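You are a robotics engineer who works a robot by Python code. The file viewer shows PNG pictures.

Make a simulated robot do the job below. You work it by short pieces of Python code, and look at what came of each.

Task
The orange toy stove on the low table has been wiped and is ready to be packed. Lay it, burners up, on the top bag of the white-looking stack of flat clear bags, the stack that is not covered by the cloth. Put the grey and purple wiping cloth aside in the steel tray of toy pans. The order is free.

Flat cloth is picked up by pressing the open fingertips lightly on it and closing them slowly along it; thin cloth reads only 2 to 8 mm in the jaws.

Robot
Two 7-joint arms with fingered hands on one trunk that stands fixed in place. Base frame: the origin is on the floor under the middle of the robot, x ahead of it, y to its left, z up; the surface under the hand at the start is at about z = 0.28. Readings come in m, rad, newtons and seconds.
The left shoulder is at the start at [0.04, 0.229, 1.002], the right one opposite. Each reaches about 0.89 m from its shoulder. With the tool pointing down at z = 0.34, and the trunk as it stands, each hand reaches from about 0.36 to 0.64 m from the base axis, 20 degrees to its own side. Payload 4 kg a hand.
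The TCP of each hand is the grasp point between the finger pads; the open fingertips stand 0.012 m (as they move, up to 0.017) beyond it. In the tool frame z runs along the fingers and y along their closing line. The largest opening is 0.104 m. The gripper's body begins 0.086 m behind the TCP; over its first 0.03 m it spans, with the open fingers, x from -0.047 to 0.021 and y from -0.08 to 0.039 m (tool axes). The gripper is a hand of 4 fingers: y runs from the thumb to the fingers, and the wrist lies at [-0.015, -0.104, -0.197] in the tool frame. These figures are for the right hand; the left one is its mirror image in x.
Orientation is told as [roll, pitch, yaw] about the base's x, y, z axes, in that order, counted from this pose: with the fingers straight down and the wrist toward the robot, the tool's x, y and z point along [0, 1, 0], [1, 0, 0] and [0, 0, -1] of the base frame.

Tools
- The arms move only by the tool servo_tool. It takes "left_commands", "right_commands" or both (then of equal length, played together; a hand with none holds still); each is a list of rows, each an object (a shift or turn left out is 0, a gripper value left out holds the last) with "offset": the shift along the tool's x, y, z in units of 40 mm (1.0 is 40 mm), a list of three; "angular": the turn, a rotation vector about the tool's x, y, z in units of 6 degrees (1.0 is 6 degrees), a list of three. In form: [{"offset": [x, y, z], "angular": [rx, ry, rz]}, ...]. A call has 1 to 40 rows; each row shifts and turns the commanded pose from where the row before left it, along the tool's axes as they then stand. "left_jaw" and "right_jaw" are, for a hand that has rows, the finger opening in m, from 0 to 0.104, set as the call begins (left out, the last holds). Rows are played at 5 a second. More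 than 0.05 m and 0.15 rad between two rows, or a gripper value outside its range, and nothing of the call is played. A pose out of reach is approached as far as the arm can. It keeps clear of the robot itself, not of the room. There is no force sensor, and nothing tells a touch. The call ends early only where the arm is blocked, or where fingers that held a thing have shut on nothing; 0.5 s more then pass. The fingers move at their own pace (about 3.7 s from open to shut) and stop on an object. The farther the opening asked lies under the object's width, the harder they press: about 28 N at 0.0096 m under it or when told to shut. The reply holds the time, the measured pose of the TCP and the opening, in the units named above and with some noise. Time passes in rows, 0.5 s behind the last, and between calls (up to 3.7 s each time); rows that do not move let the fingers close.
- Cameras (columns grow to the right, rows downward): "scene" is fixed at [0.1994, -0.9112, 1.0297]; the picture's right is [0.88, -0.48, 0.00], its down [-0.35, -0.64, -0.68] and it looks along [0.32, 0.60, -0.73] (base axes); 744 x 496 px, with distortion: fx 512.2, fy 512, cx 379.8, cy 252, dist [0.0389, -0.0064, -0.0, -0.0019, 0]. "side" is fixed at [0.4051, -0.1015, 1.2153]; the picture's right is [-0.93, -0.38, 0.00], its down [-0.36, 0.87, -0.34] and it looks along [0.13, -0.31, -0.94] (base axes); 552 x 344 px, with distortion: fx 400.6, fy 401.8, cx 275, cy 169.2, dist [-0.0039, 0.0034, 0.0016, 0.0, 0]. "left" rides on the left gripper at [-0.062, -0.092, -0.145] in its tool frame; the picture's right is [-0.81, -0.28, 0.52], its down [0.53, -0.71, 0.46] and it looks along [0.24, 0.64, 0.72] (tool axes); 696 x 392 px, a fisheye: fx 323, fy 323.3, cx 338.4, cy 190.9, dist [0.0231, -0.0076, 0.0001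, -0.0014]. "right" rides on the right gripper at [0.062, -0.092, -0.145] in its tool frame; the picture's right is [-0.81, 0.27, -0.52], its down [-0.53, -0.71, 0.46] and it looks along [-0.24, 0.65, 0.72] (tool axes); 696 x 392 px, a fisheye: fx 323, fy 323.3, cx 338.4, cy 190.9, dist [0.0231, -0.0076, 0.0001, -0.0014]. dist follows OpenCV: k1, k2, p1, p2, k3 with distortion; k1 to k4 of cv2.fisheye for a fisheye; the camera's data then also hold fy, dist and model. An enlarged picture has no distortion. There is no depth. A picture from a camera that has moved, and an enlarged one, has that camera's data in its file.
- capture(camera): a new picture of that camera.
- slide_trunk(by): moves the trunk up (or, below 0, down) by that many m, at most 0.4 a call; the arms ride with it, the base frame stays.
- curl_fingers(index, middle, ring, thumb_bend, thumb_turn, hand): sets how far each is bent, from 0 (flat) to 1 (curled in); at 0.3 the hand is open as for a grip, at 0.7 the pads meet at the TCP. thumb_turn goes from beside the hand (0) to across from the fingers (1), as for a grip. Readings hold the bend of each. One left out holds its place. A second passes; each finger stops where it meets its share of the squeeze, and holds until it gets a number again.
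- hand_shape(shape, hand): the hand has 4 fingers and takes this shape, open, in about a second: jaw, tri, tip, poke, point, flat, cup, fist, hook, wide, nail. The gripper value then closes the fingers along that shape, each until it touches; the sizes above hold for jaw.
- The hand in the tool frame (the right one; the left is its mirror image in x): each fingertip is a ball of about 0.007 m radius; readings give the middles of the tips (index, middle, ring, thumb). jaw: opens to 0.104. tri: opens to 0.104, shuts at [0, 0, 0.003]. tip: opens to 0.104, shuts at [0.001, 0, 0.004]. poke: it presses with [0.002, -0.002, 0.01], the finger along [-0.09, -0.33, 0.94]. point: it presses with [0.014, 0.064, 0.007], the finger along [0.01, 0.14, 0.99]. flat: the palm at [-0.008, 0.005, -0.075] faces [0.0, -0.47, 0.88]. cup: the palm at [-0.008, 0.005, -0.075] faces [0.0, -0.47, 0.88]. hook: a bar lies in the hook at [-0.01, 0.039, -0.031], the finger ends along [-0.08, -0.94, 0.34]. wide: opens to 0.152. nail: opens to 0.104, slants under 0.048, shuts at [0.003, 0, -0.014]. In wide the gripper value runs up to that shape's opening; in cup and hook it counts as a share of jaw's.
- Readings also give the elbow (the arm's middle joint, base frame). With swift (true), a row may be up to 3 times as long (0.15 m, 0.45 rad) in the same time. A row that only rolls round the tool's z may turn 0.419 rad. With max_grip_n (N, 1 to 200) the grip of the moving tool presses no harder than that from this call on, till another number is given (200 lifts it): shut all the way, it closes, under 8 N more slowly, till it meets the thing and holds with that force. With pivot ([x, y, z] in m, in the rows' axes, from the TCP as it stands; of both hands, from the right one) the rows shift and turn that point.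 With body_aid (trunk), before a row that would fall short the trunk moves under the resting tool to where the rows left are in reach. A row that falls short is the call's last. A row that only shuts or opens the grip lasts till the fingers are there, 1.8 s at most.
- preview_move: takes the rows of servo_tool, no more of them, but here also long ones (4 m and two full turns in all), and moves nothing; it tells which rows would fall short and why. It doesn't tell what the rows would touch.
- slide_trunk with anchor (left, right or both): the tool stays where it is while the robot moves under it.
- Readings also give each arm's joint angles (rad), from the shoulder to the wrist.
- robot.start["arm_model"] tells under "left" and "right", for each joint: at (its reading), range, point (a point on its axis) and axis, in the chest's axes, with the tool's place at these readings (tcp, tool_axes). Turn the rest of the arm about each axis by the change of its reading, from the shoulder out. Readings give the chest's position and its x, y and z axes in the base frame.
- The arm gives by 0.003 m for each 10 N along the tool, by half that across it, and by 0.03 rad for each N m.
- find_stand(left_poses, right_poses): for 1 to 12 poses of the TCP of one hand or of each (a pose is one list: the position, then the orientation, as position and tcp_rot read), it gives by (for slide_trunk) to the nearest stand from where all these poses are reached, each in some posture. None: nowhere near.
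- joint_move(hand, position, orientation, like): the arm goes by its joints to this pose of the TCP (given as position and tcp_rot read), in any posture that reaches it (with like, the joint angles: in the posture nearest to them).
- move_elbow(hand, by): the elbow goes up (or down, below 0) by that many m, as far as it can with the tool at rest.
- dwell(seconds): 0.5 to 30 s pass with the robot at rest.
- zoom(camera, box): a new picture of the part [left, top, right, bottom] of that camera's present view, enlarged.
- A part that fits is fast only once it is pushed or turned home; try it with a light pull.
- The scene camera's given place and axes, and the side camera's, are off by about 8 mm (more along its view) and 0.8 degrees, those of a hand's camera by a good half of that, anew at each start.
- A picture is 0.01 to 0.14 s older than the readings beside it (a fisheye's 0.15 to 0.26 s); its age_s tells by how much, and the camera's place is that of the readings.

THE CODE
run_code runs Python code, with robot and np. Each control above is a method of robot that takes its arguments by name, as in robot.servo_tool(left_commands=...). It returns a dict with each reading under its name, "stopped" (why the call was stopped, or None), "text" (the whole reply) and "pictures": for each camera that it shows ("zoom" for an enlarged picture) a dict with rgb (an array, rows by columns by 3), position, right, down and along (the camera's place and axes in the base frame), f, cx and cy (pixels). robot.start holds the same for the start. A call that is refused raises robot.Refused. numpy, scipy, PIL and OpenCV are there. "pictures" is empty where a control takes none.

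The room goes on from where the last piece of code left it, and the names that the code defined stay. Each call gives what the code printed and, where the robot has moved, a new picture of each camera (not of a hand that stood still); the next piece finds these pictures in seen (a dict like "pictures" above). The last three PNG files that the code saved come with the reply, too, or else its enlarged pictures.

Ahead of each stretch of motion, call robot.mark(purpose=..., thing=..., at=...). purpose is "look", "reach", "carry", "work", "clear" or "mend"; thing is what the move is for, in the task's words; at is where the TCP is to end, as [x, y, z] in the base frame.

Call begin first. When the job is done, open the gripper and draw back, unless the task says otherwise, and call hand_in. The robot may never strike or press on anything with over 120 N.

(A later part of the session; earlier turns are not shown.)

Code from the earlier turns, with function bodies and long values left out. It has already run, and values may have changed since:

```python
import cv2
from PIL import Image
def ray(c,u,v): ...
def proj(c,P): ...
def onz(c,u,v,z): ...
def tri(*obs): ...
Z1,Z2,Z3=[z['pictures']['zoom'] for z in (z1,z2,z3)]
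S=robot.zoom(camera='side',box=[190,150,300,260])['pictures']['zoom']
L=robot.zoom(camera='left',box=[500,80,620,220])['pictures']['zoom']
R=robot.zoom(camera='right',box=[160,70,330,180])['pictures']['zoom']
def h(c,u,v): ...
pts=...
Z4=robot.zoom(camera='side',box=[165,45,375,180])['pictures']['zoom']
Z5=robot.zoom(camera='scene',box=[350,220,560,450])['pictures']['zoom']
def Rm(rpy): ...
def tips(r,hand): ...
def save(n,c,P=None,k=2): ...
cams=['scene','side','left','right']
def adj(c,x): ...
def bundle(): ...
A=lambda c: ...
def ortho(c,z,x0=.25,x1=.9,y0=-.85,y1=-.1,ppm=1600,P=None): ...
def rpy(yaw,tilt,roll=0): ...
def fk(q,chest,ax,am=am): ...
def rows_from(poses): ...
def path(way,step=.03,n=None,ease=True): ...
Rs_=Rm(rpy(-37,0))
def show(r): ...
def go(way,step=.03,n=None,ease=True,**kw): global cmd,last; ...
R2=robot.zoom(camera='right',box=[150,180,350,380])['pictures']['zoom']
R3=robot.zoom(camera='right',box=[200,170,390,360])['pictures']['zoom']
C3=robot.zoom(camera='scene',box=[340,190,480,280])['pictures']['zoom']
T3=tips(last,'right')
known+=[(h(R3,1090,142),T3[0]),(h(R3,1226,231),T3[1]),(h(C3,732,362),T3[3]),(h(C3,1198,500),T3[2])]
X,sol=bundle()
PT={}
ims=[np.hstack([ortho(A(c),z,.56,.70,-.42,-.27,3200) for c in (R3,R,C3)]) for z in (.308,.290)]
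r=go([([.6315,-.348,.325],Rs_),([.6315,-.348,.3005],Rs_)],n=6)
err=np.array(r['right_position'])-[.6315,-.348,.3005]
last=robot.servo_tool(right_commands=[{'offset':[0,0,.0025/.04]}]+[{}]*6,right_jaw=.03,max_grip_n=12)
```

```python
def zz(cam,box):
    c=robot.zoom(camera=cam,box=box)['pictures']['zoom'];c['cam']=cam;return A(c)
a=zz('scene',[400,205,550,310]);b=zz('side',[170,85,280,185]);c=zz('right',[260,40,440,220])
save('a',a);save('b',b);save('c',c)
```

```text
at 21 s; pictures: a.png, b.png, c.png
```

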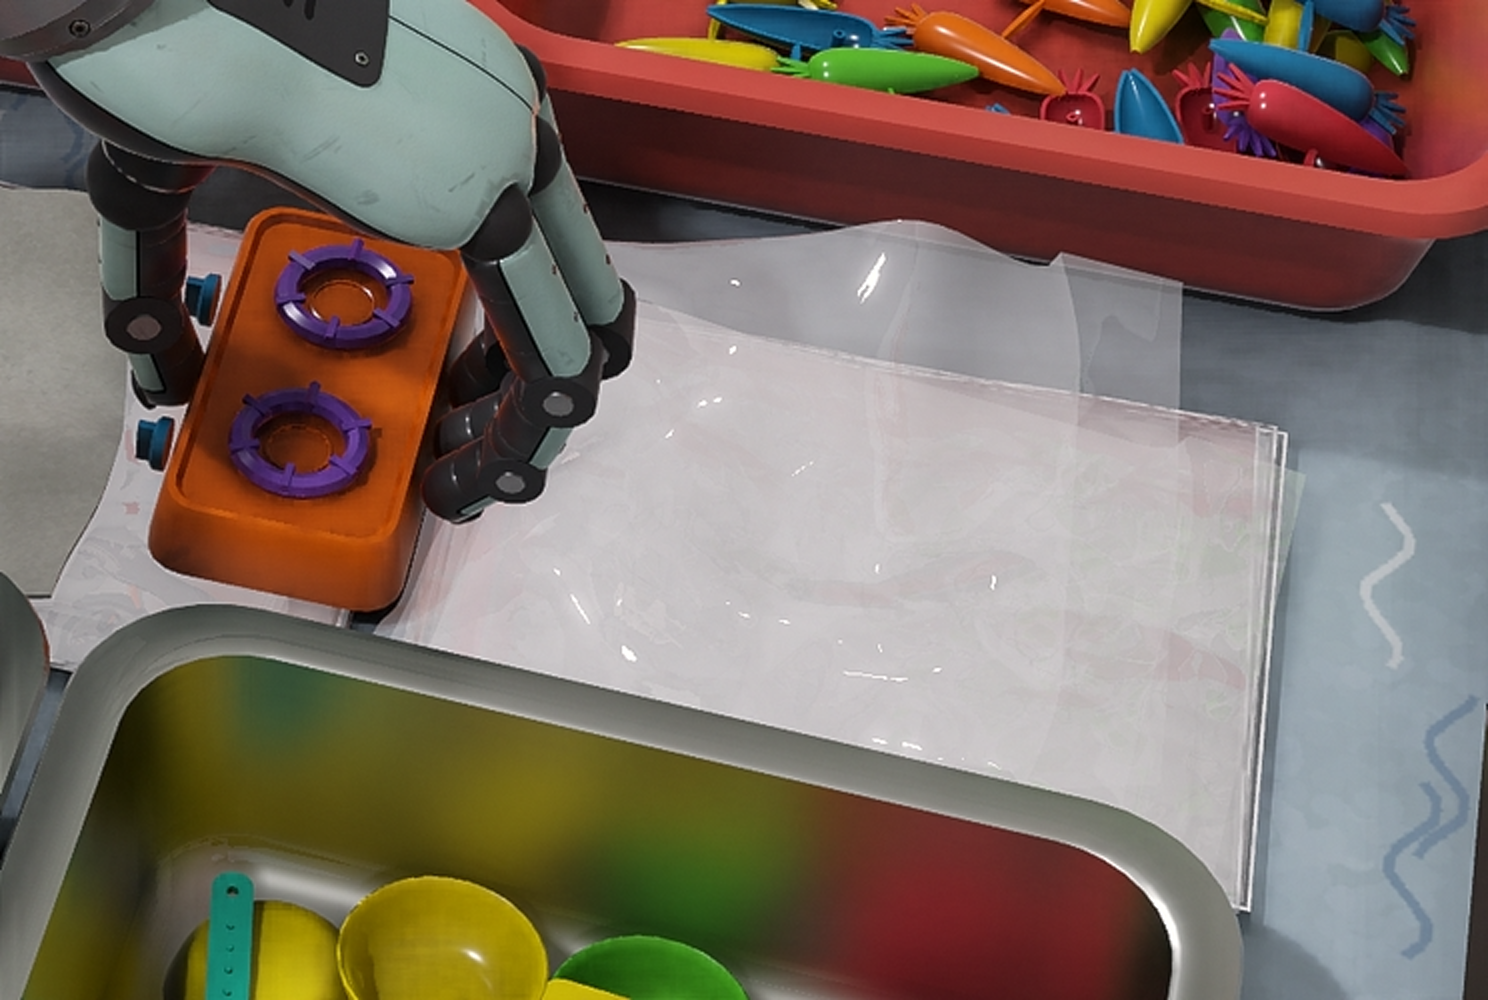

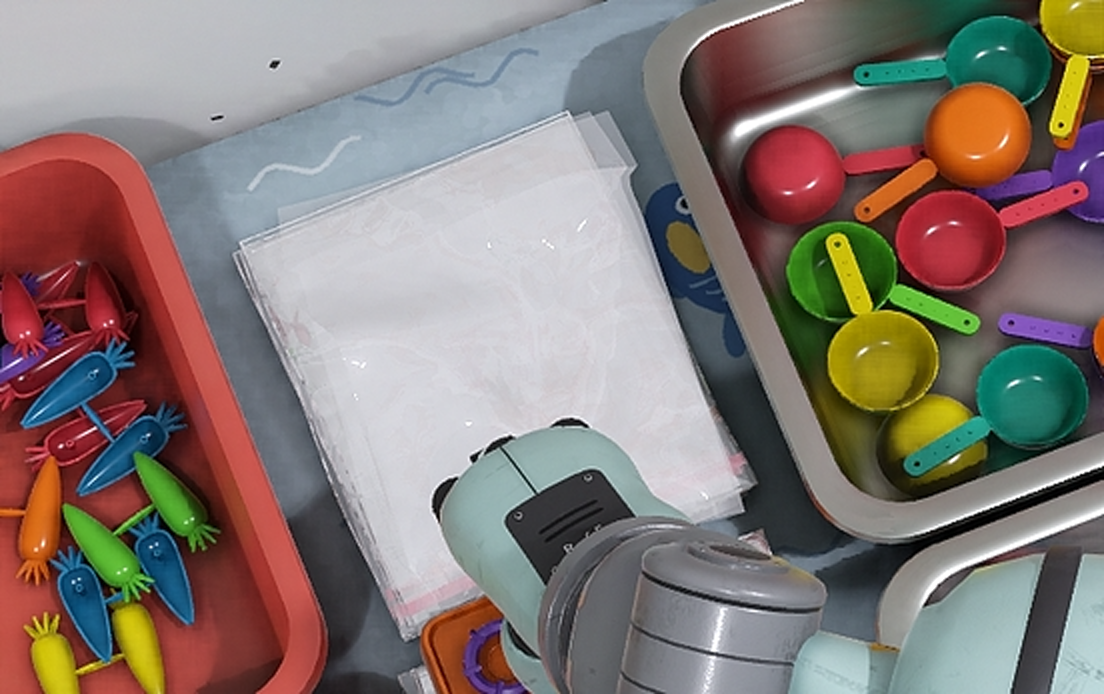

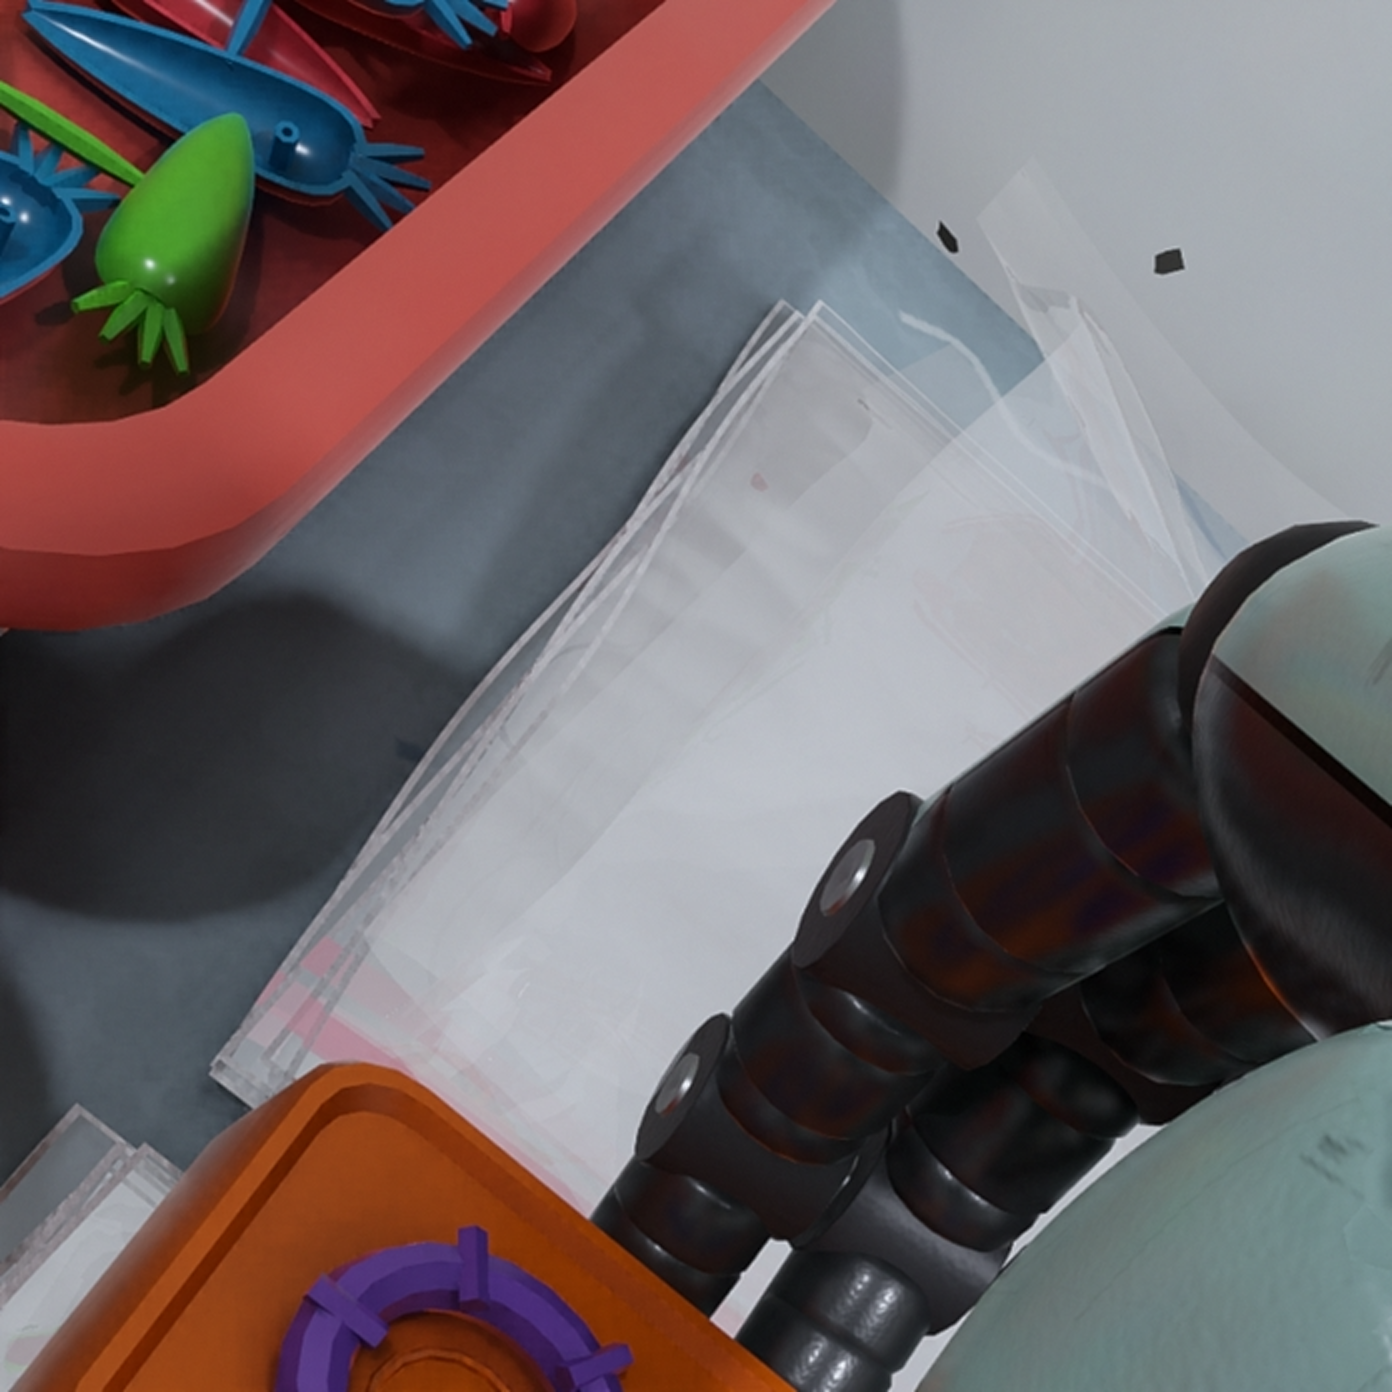

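```python
cmd=(np.array(last['right_position']),Rm(last['right_tcp_rot']))
grasp=cmd
robot.mark(purpose='carry',thing='orange toy stove',at=[.70,-.437,.30])
r=go([(cmd[0]+[0,0,.035],cmd[1])],n=6)
a=zz('scene',[400,190,550,310]);b=zz('side',[170,85,280,185]);c=zz('right',[220,60,440,340])
save('a',a);save('b',b);save('c',c)
```

```text
stopped None
t 22.6
right_position [0.6317, -0.3488, 0.3318]
right_tcp_rot [0.006, 0.002, -0.639]
right_width 0.0472
right_bend [0.51, 0.53, 0.55, 0.52, 1.0]
right_fingertips [[0.0058, 0.031, 0.004], [-0.0116, 0.0294, 0.0041], [-0.0263, 0.027, -0.0003], [0.0014, -0.0335, 0.0033]]
right_joint angles [0.489, 0.36, -0.302, 1.3, -0.024, -1.241, 0.871]
right_elbow [0.2189, -0.3402, 0.5253]
left_position [0.4794, 0.1709, 0.4001]
chest position [0.0118, -0.0007, 0.7991]
trunk travel left (down, up) [-0.002, 0.505]
tips [[ 0.6601 -0.3626  0.3278]
 [ 0.6484 -0.3756  0.3276]
 [ 0.6377 -0.386   0.3319]
 [ 0.6057 -0.3277  0.3286]]
at 23 s; pictures: scene, right, side, a.png, b.png, c.png
```

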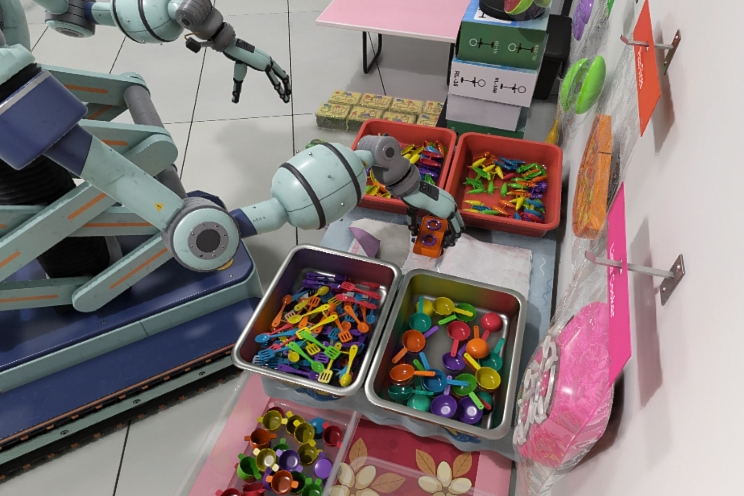

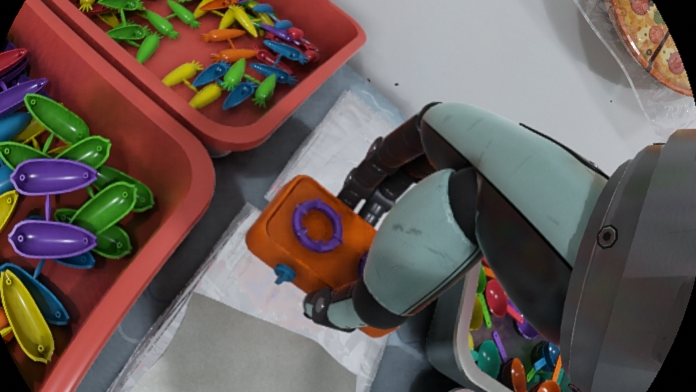

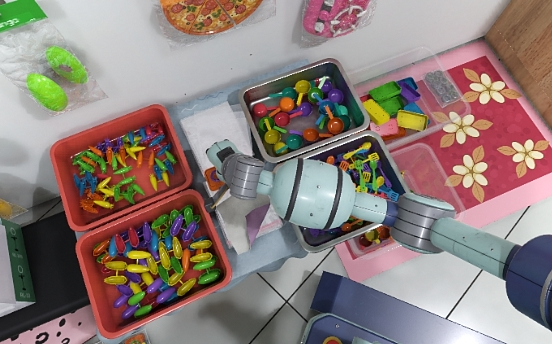

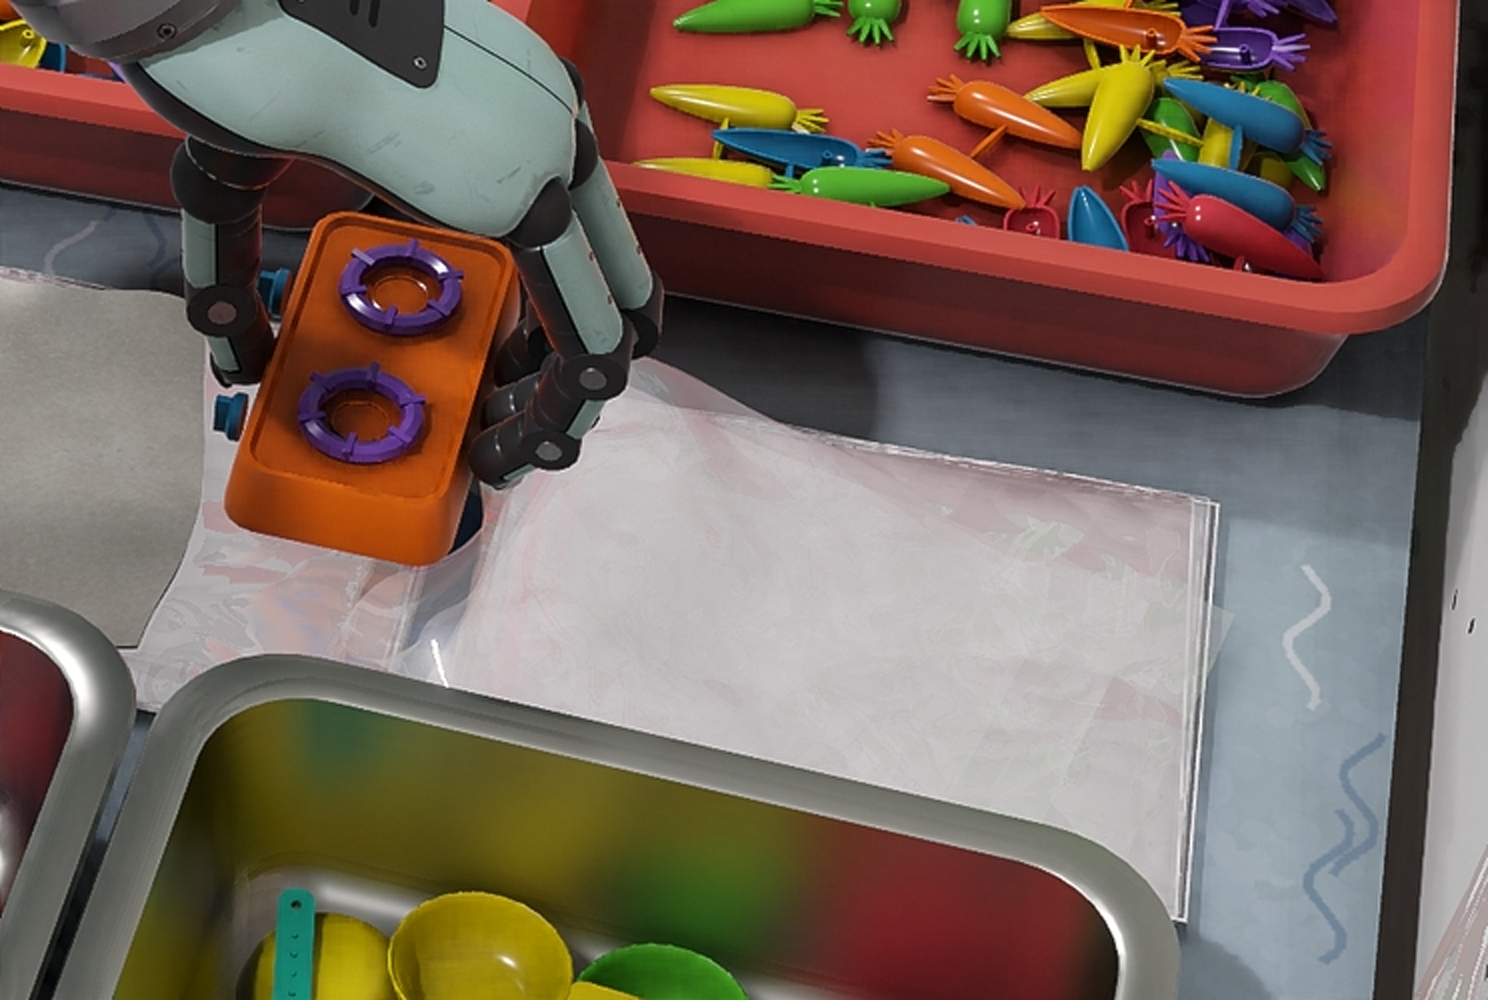

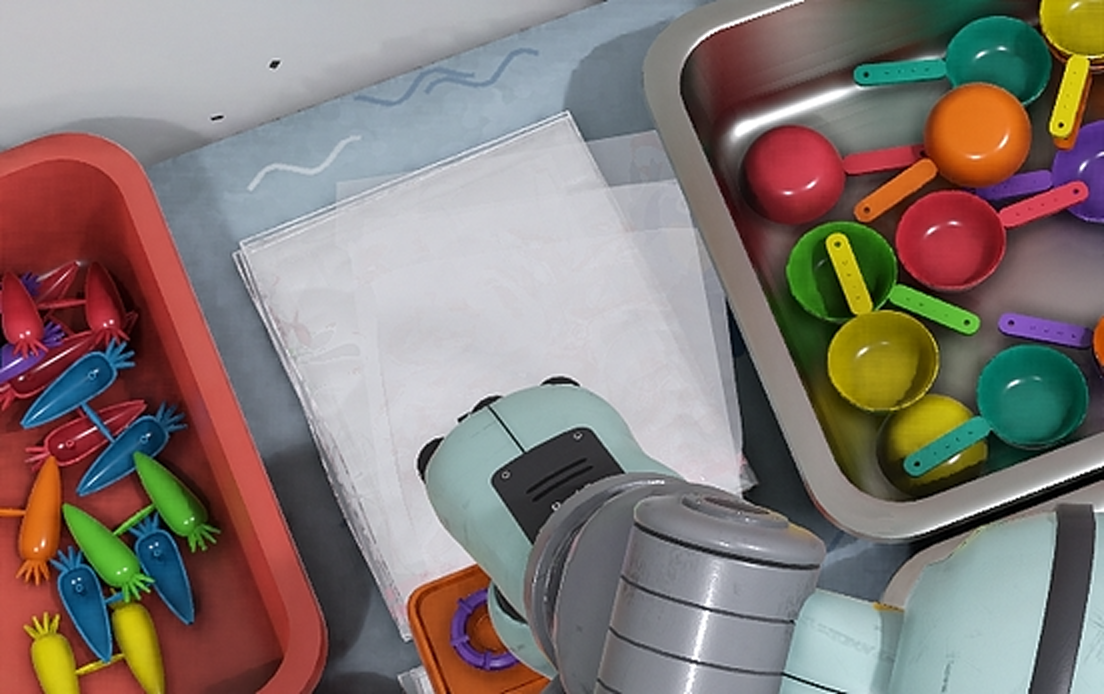

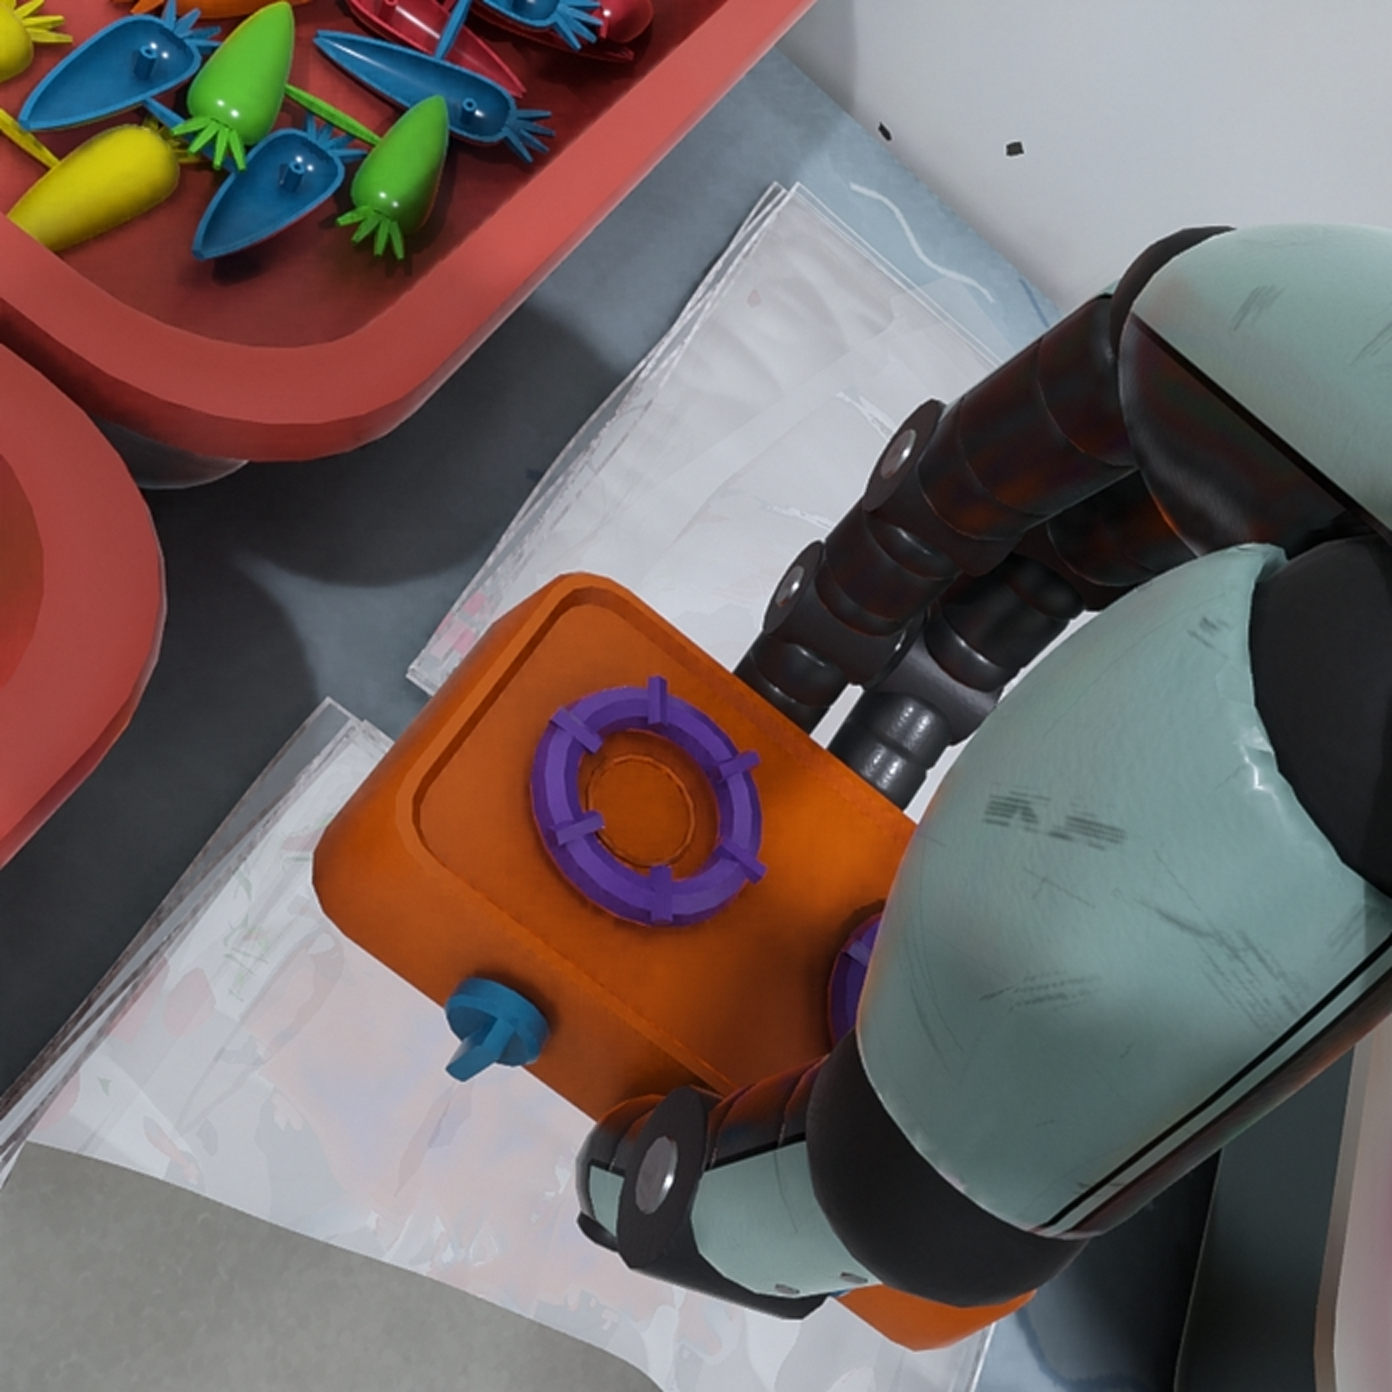

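```python
def enh(n,c,lo=130,hi=230,k=2):
    im=cv2.resize(c['rgb'],None,fx=k,fy=k,interpolation=cv2.INTER_CUBIC).astype(float)
    Image.fromarray(np.clip((im-lo)/(hi-lo)*255,0,255).astype(np.uint8)).save(n+'.png')
def zavg(cam,box,n=4):
    cs=[zz(cam,box) for i in range(n)];c=dict(cs[0]);c['rgb']=np.mean([x['rgb'] for x in cs],0).astype(np.uint8);return c
a=zavg('scene',[405,210,505,280]);b=zavg('side',[170,85,280,185])
enh('a',a,90,225)
o=ortho(b,.287,.55,.85,-.6,-.28,3500).astype(float)
Image.fromarray(np.clip((o-110)/120*255,0,255).astype(np.uint8)).save('b.png')
c=zz('left',[480,0,640,80]);save('c',c,k=1)
```

```text
at 25 s; pictures: a.png, b.png, c.png
```

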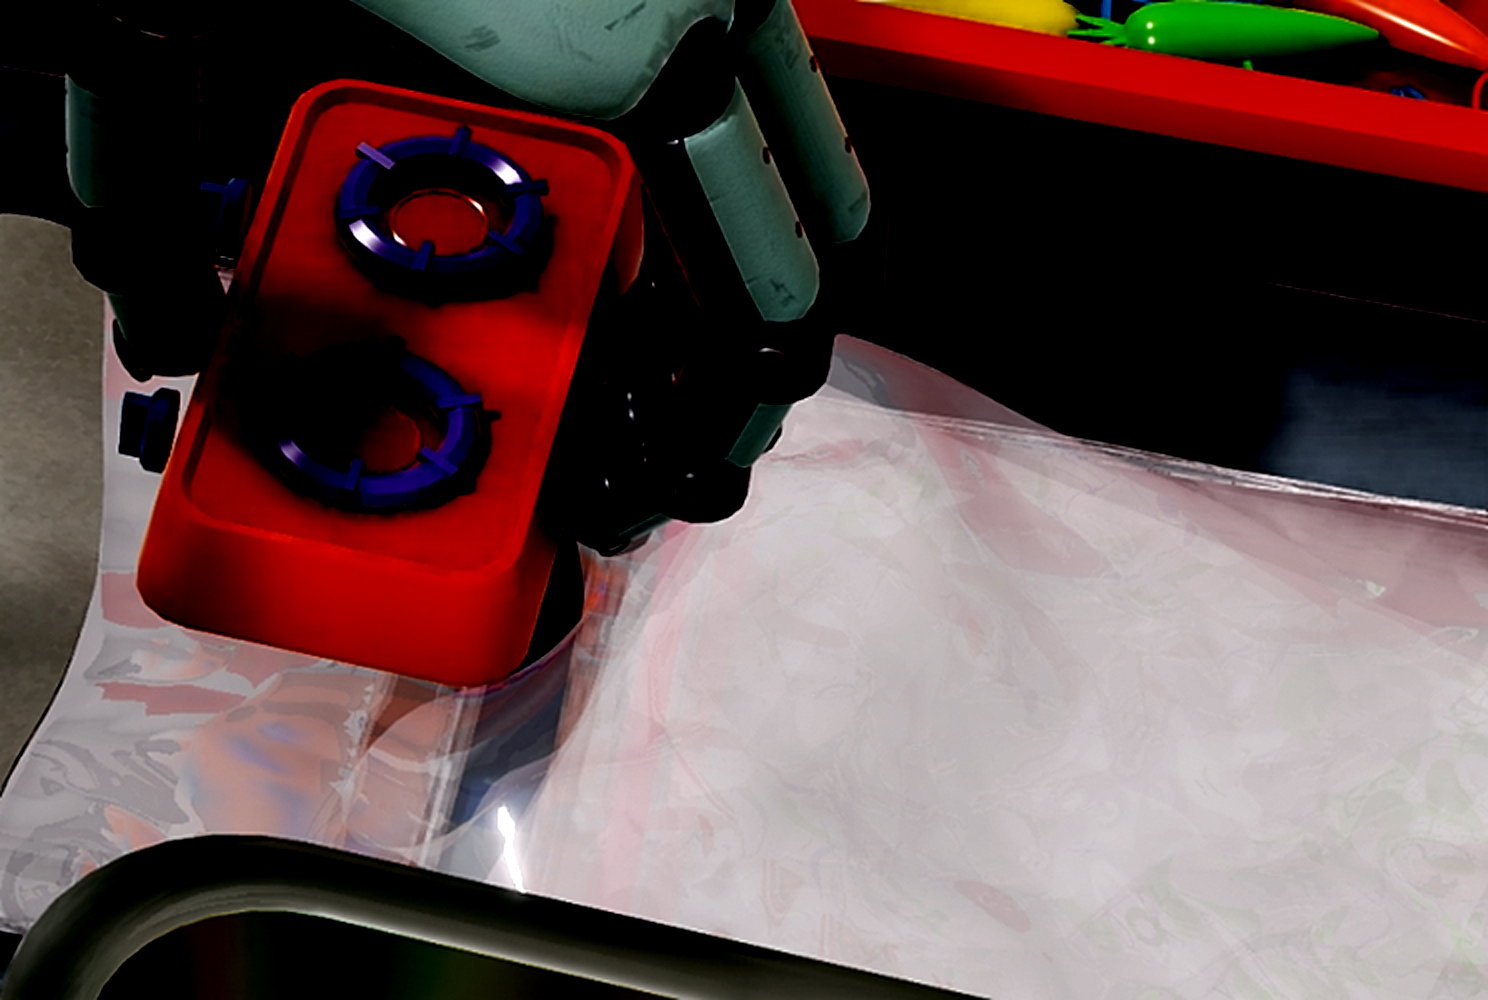

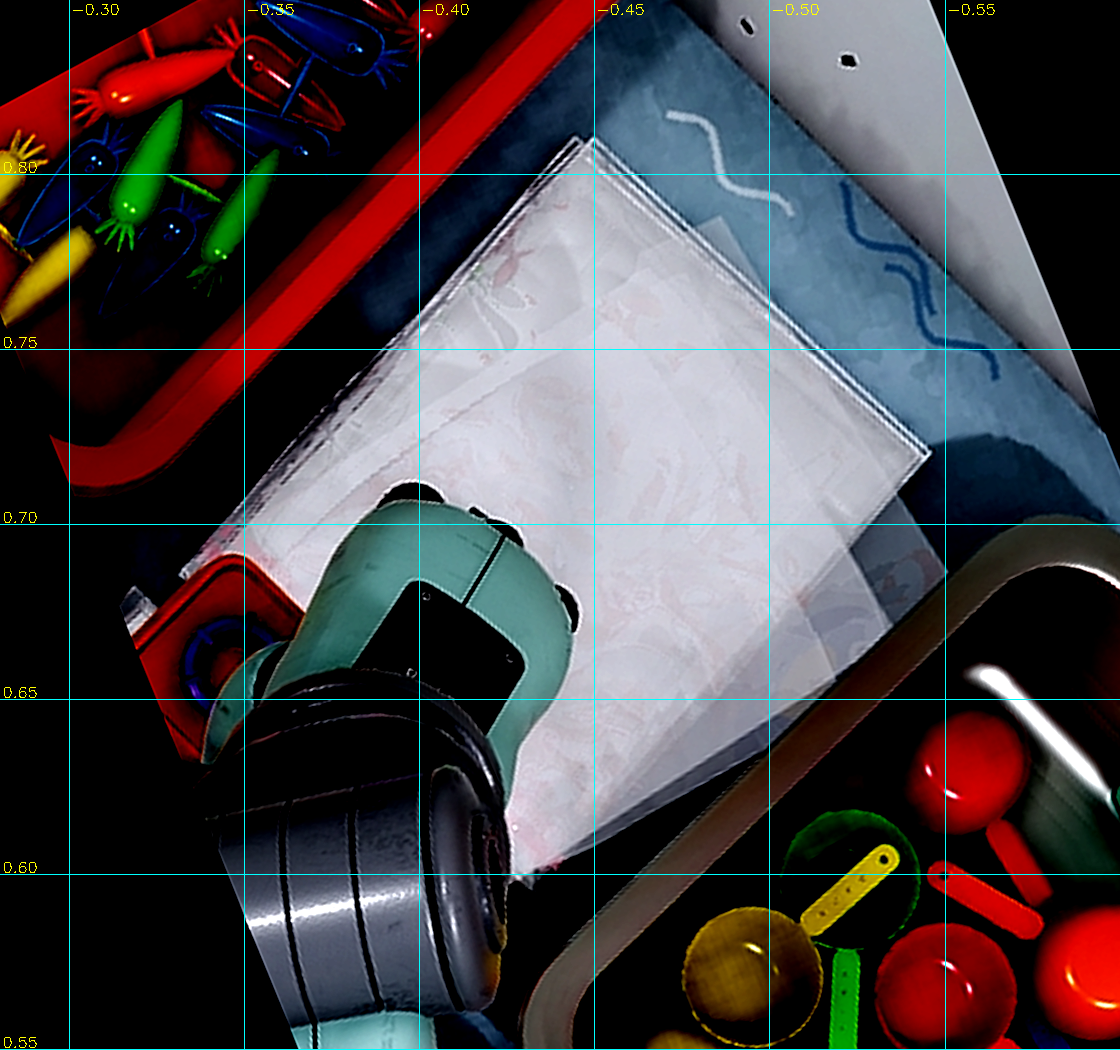

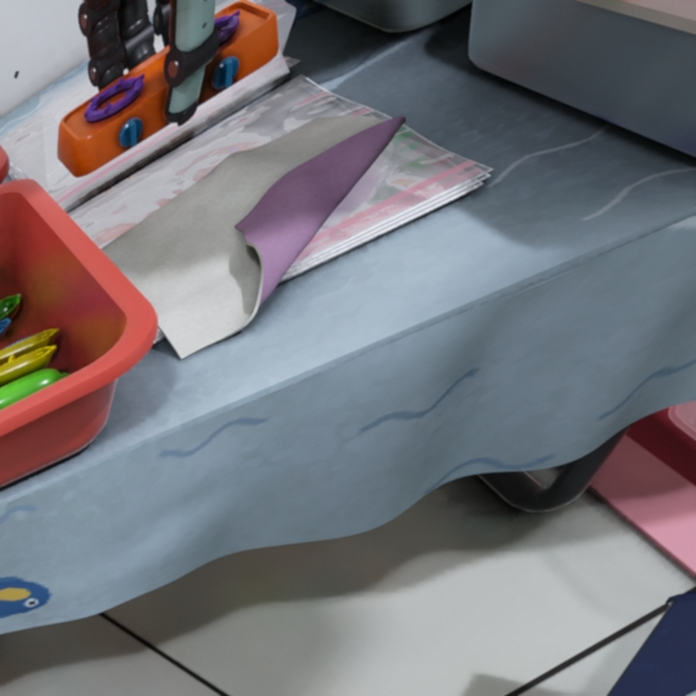

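```python
for bx in ([470,-65,570,35],[465,0,585,16]):
    try:
        c=zavg('left',bx);save('c',c);print(bx);break
    except robot.Refused as e: print(e)
a=zavg('scene',[405,215,475,275])
im=cv2.resize(a['rgb'],None,fx=2,fy=2,interpolation=cv2.INTER_CUBIC)/255.
Image.fromarray((im**.7*255).astype(np.uint8)).save('a.png')
```

```text
-65 is not a number from 0 to 392
[465, 0, 585, 16]
at 25 s; pictures: c.png, a.png
```

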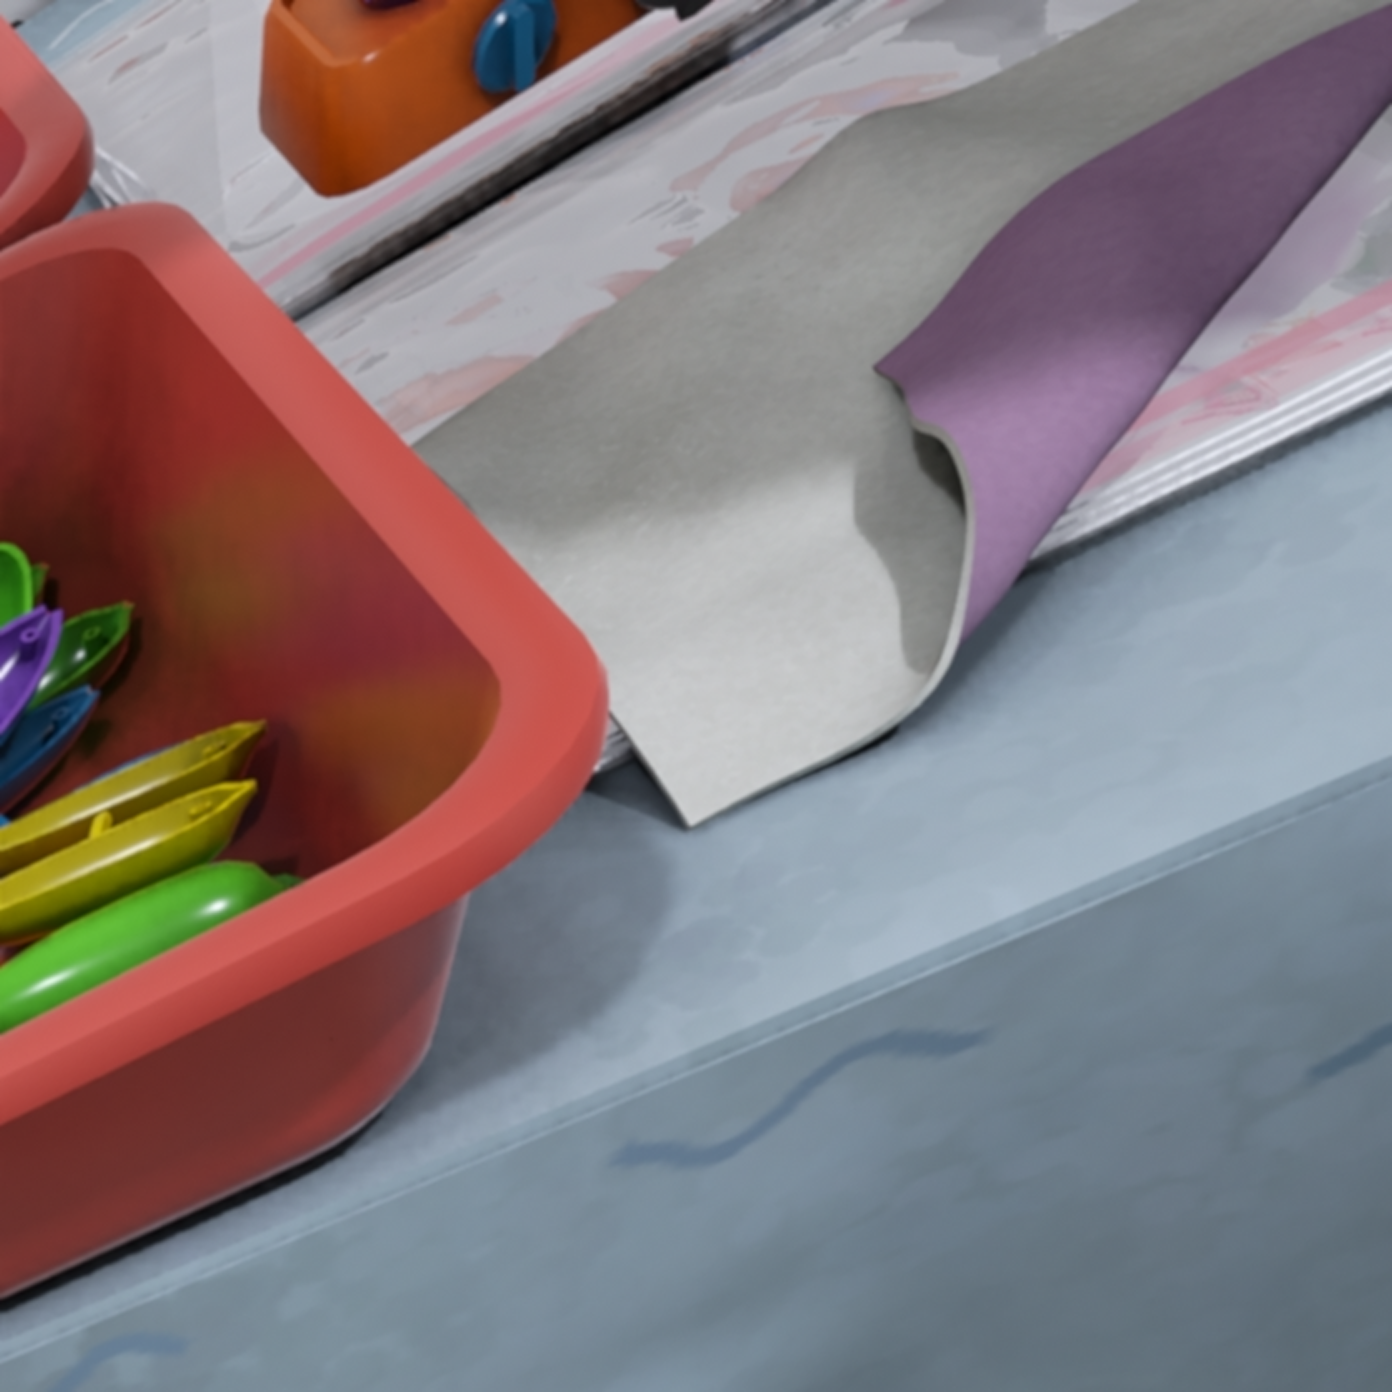

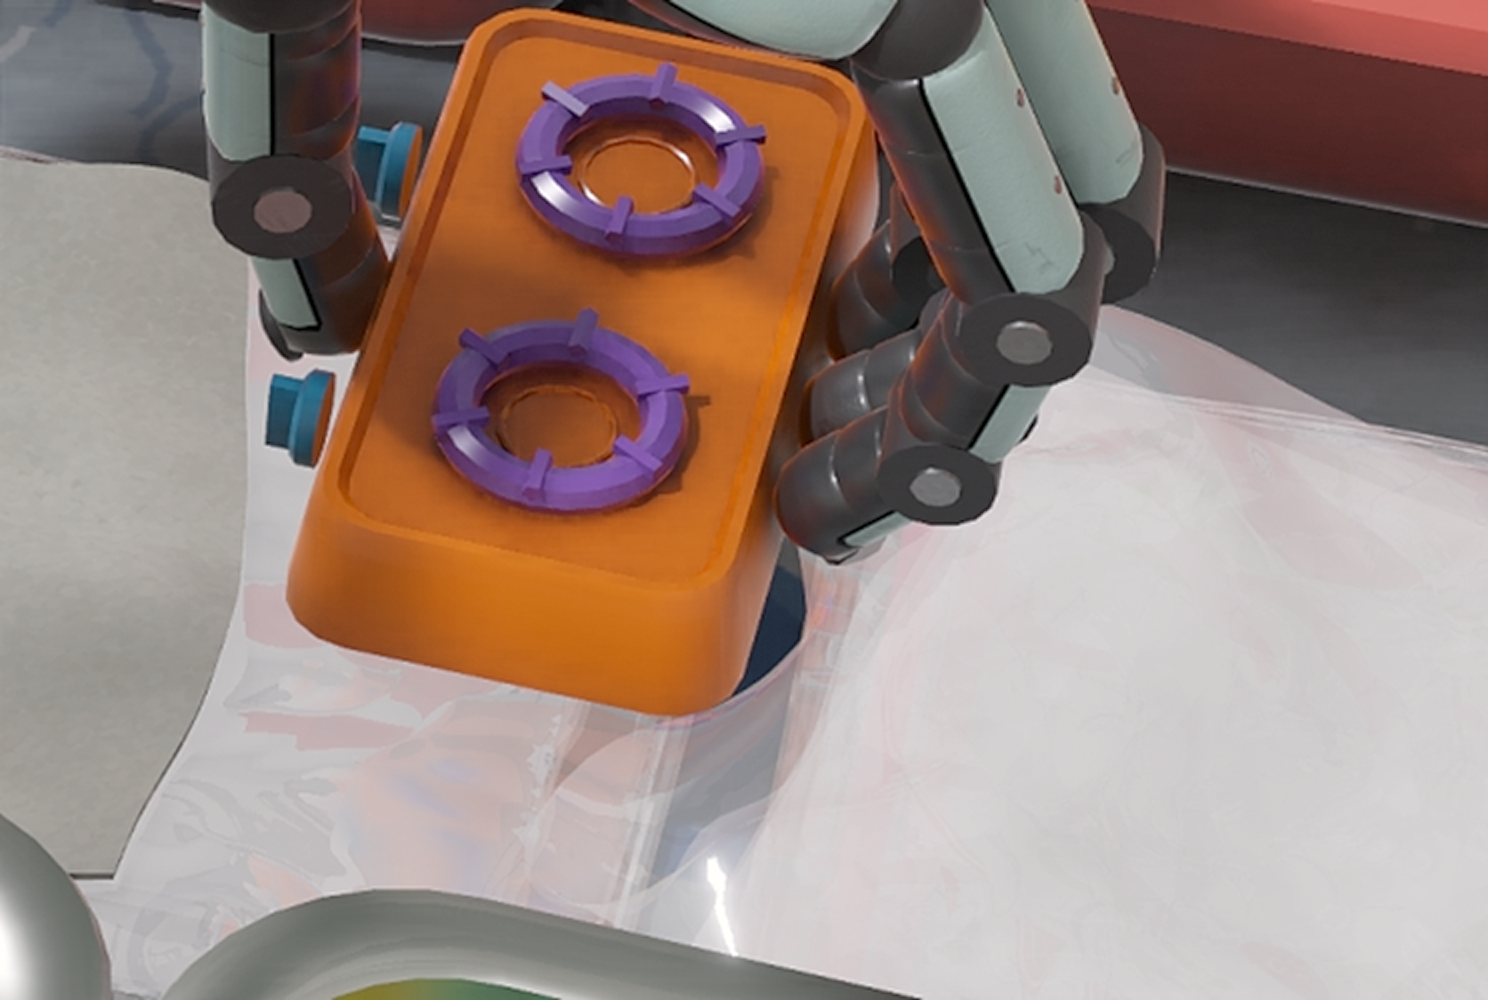

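```python
c=zz('right',[220,60,440,340]);l=zz('left',[480,0,640,80])
bL=tri(h(a,641,160),h(c,650,802));bR=tri(h(a,561,410),(l,222,22));print(bL,bR)
c2=zz('right',[235,160,395,320]);save('c',c2,tips(last,'right'))
im=Image.fromarray(l['rgb']).crop((0,0,348,230)).resize((1392,920),Image.BICUBIC);im.save('l.png')
# spoke tips of the left burner
for n,(o1,o2) in {'s0':((668,66),(657,678)),'s1':((763,131),(757,757)),'s2':((737,207),(764,872)),'s5':((547,88),(556,711))}.items():
    print(n,tri(h(a,*o1),h(c,*o2)))
aC3,aR3=A(C3),A(R3)
for n,(o1,o2) in {'s0':((986,440),(603,401)),'s1':((1053,479),(725,469)),'s2':((1049,531),(740,606)),'s5':((914,464),(491,465))}.items():
    print('before',n,tri(h(aC3,*o1),h(aR3,*o2)))
o=ortho(A(R2),.289,.55,.85,-.6,-.28,3500).astype(float)
Image.fromarray(np.clip((o-110)/120*255,0,255).astype(np.uint8)).save('b.png')
```

```text
(array([ 0.6448, -0.3333,  0.3381]), [0.0, 0.0]) (array([ 0.6095, -0.3688,  0.3435]), [0.0012, 0.0012])
s0 (array([ 0.6524, -0.3298,  0.3493]), [0.0026, 0.0026])
s1 (array([ 0.6499, -0.3447,  0.3474]), [0.0037, 0.0037])
s2 (array([ 0.6413, -0.3481,  0.3403]), [0.0068, 0.0068])
s5 (array([ 0.6473, -0.3189,  0.3422]), [0.007, 0.007])
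before s0 (array([ 0.6522, -0.3274,  0.3191]), [0.0041, 0.0041])
before s1 (array([ 0.6507, -0.3423,  0.3182]), [0.0024, 0.0024])
before s2 (array([ 0.6424, -0.347 ,  0.3101]), [0.007, 0.007])
before s5 (array([ 0.6465, -0.3177,  0.3087]), [0.0075, 0.0075])
at 25 s; pictures: c.png, l.png, b.png
```

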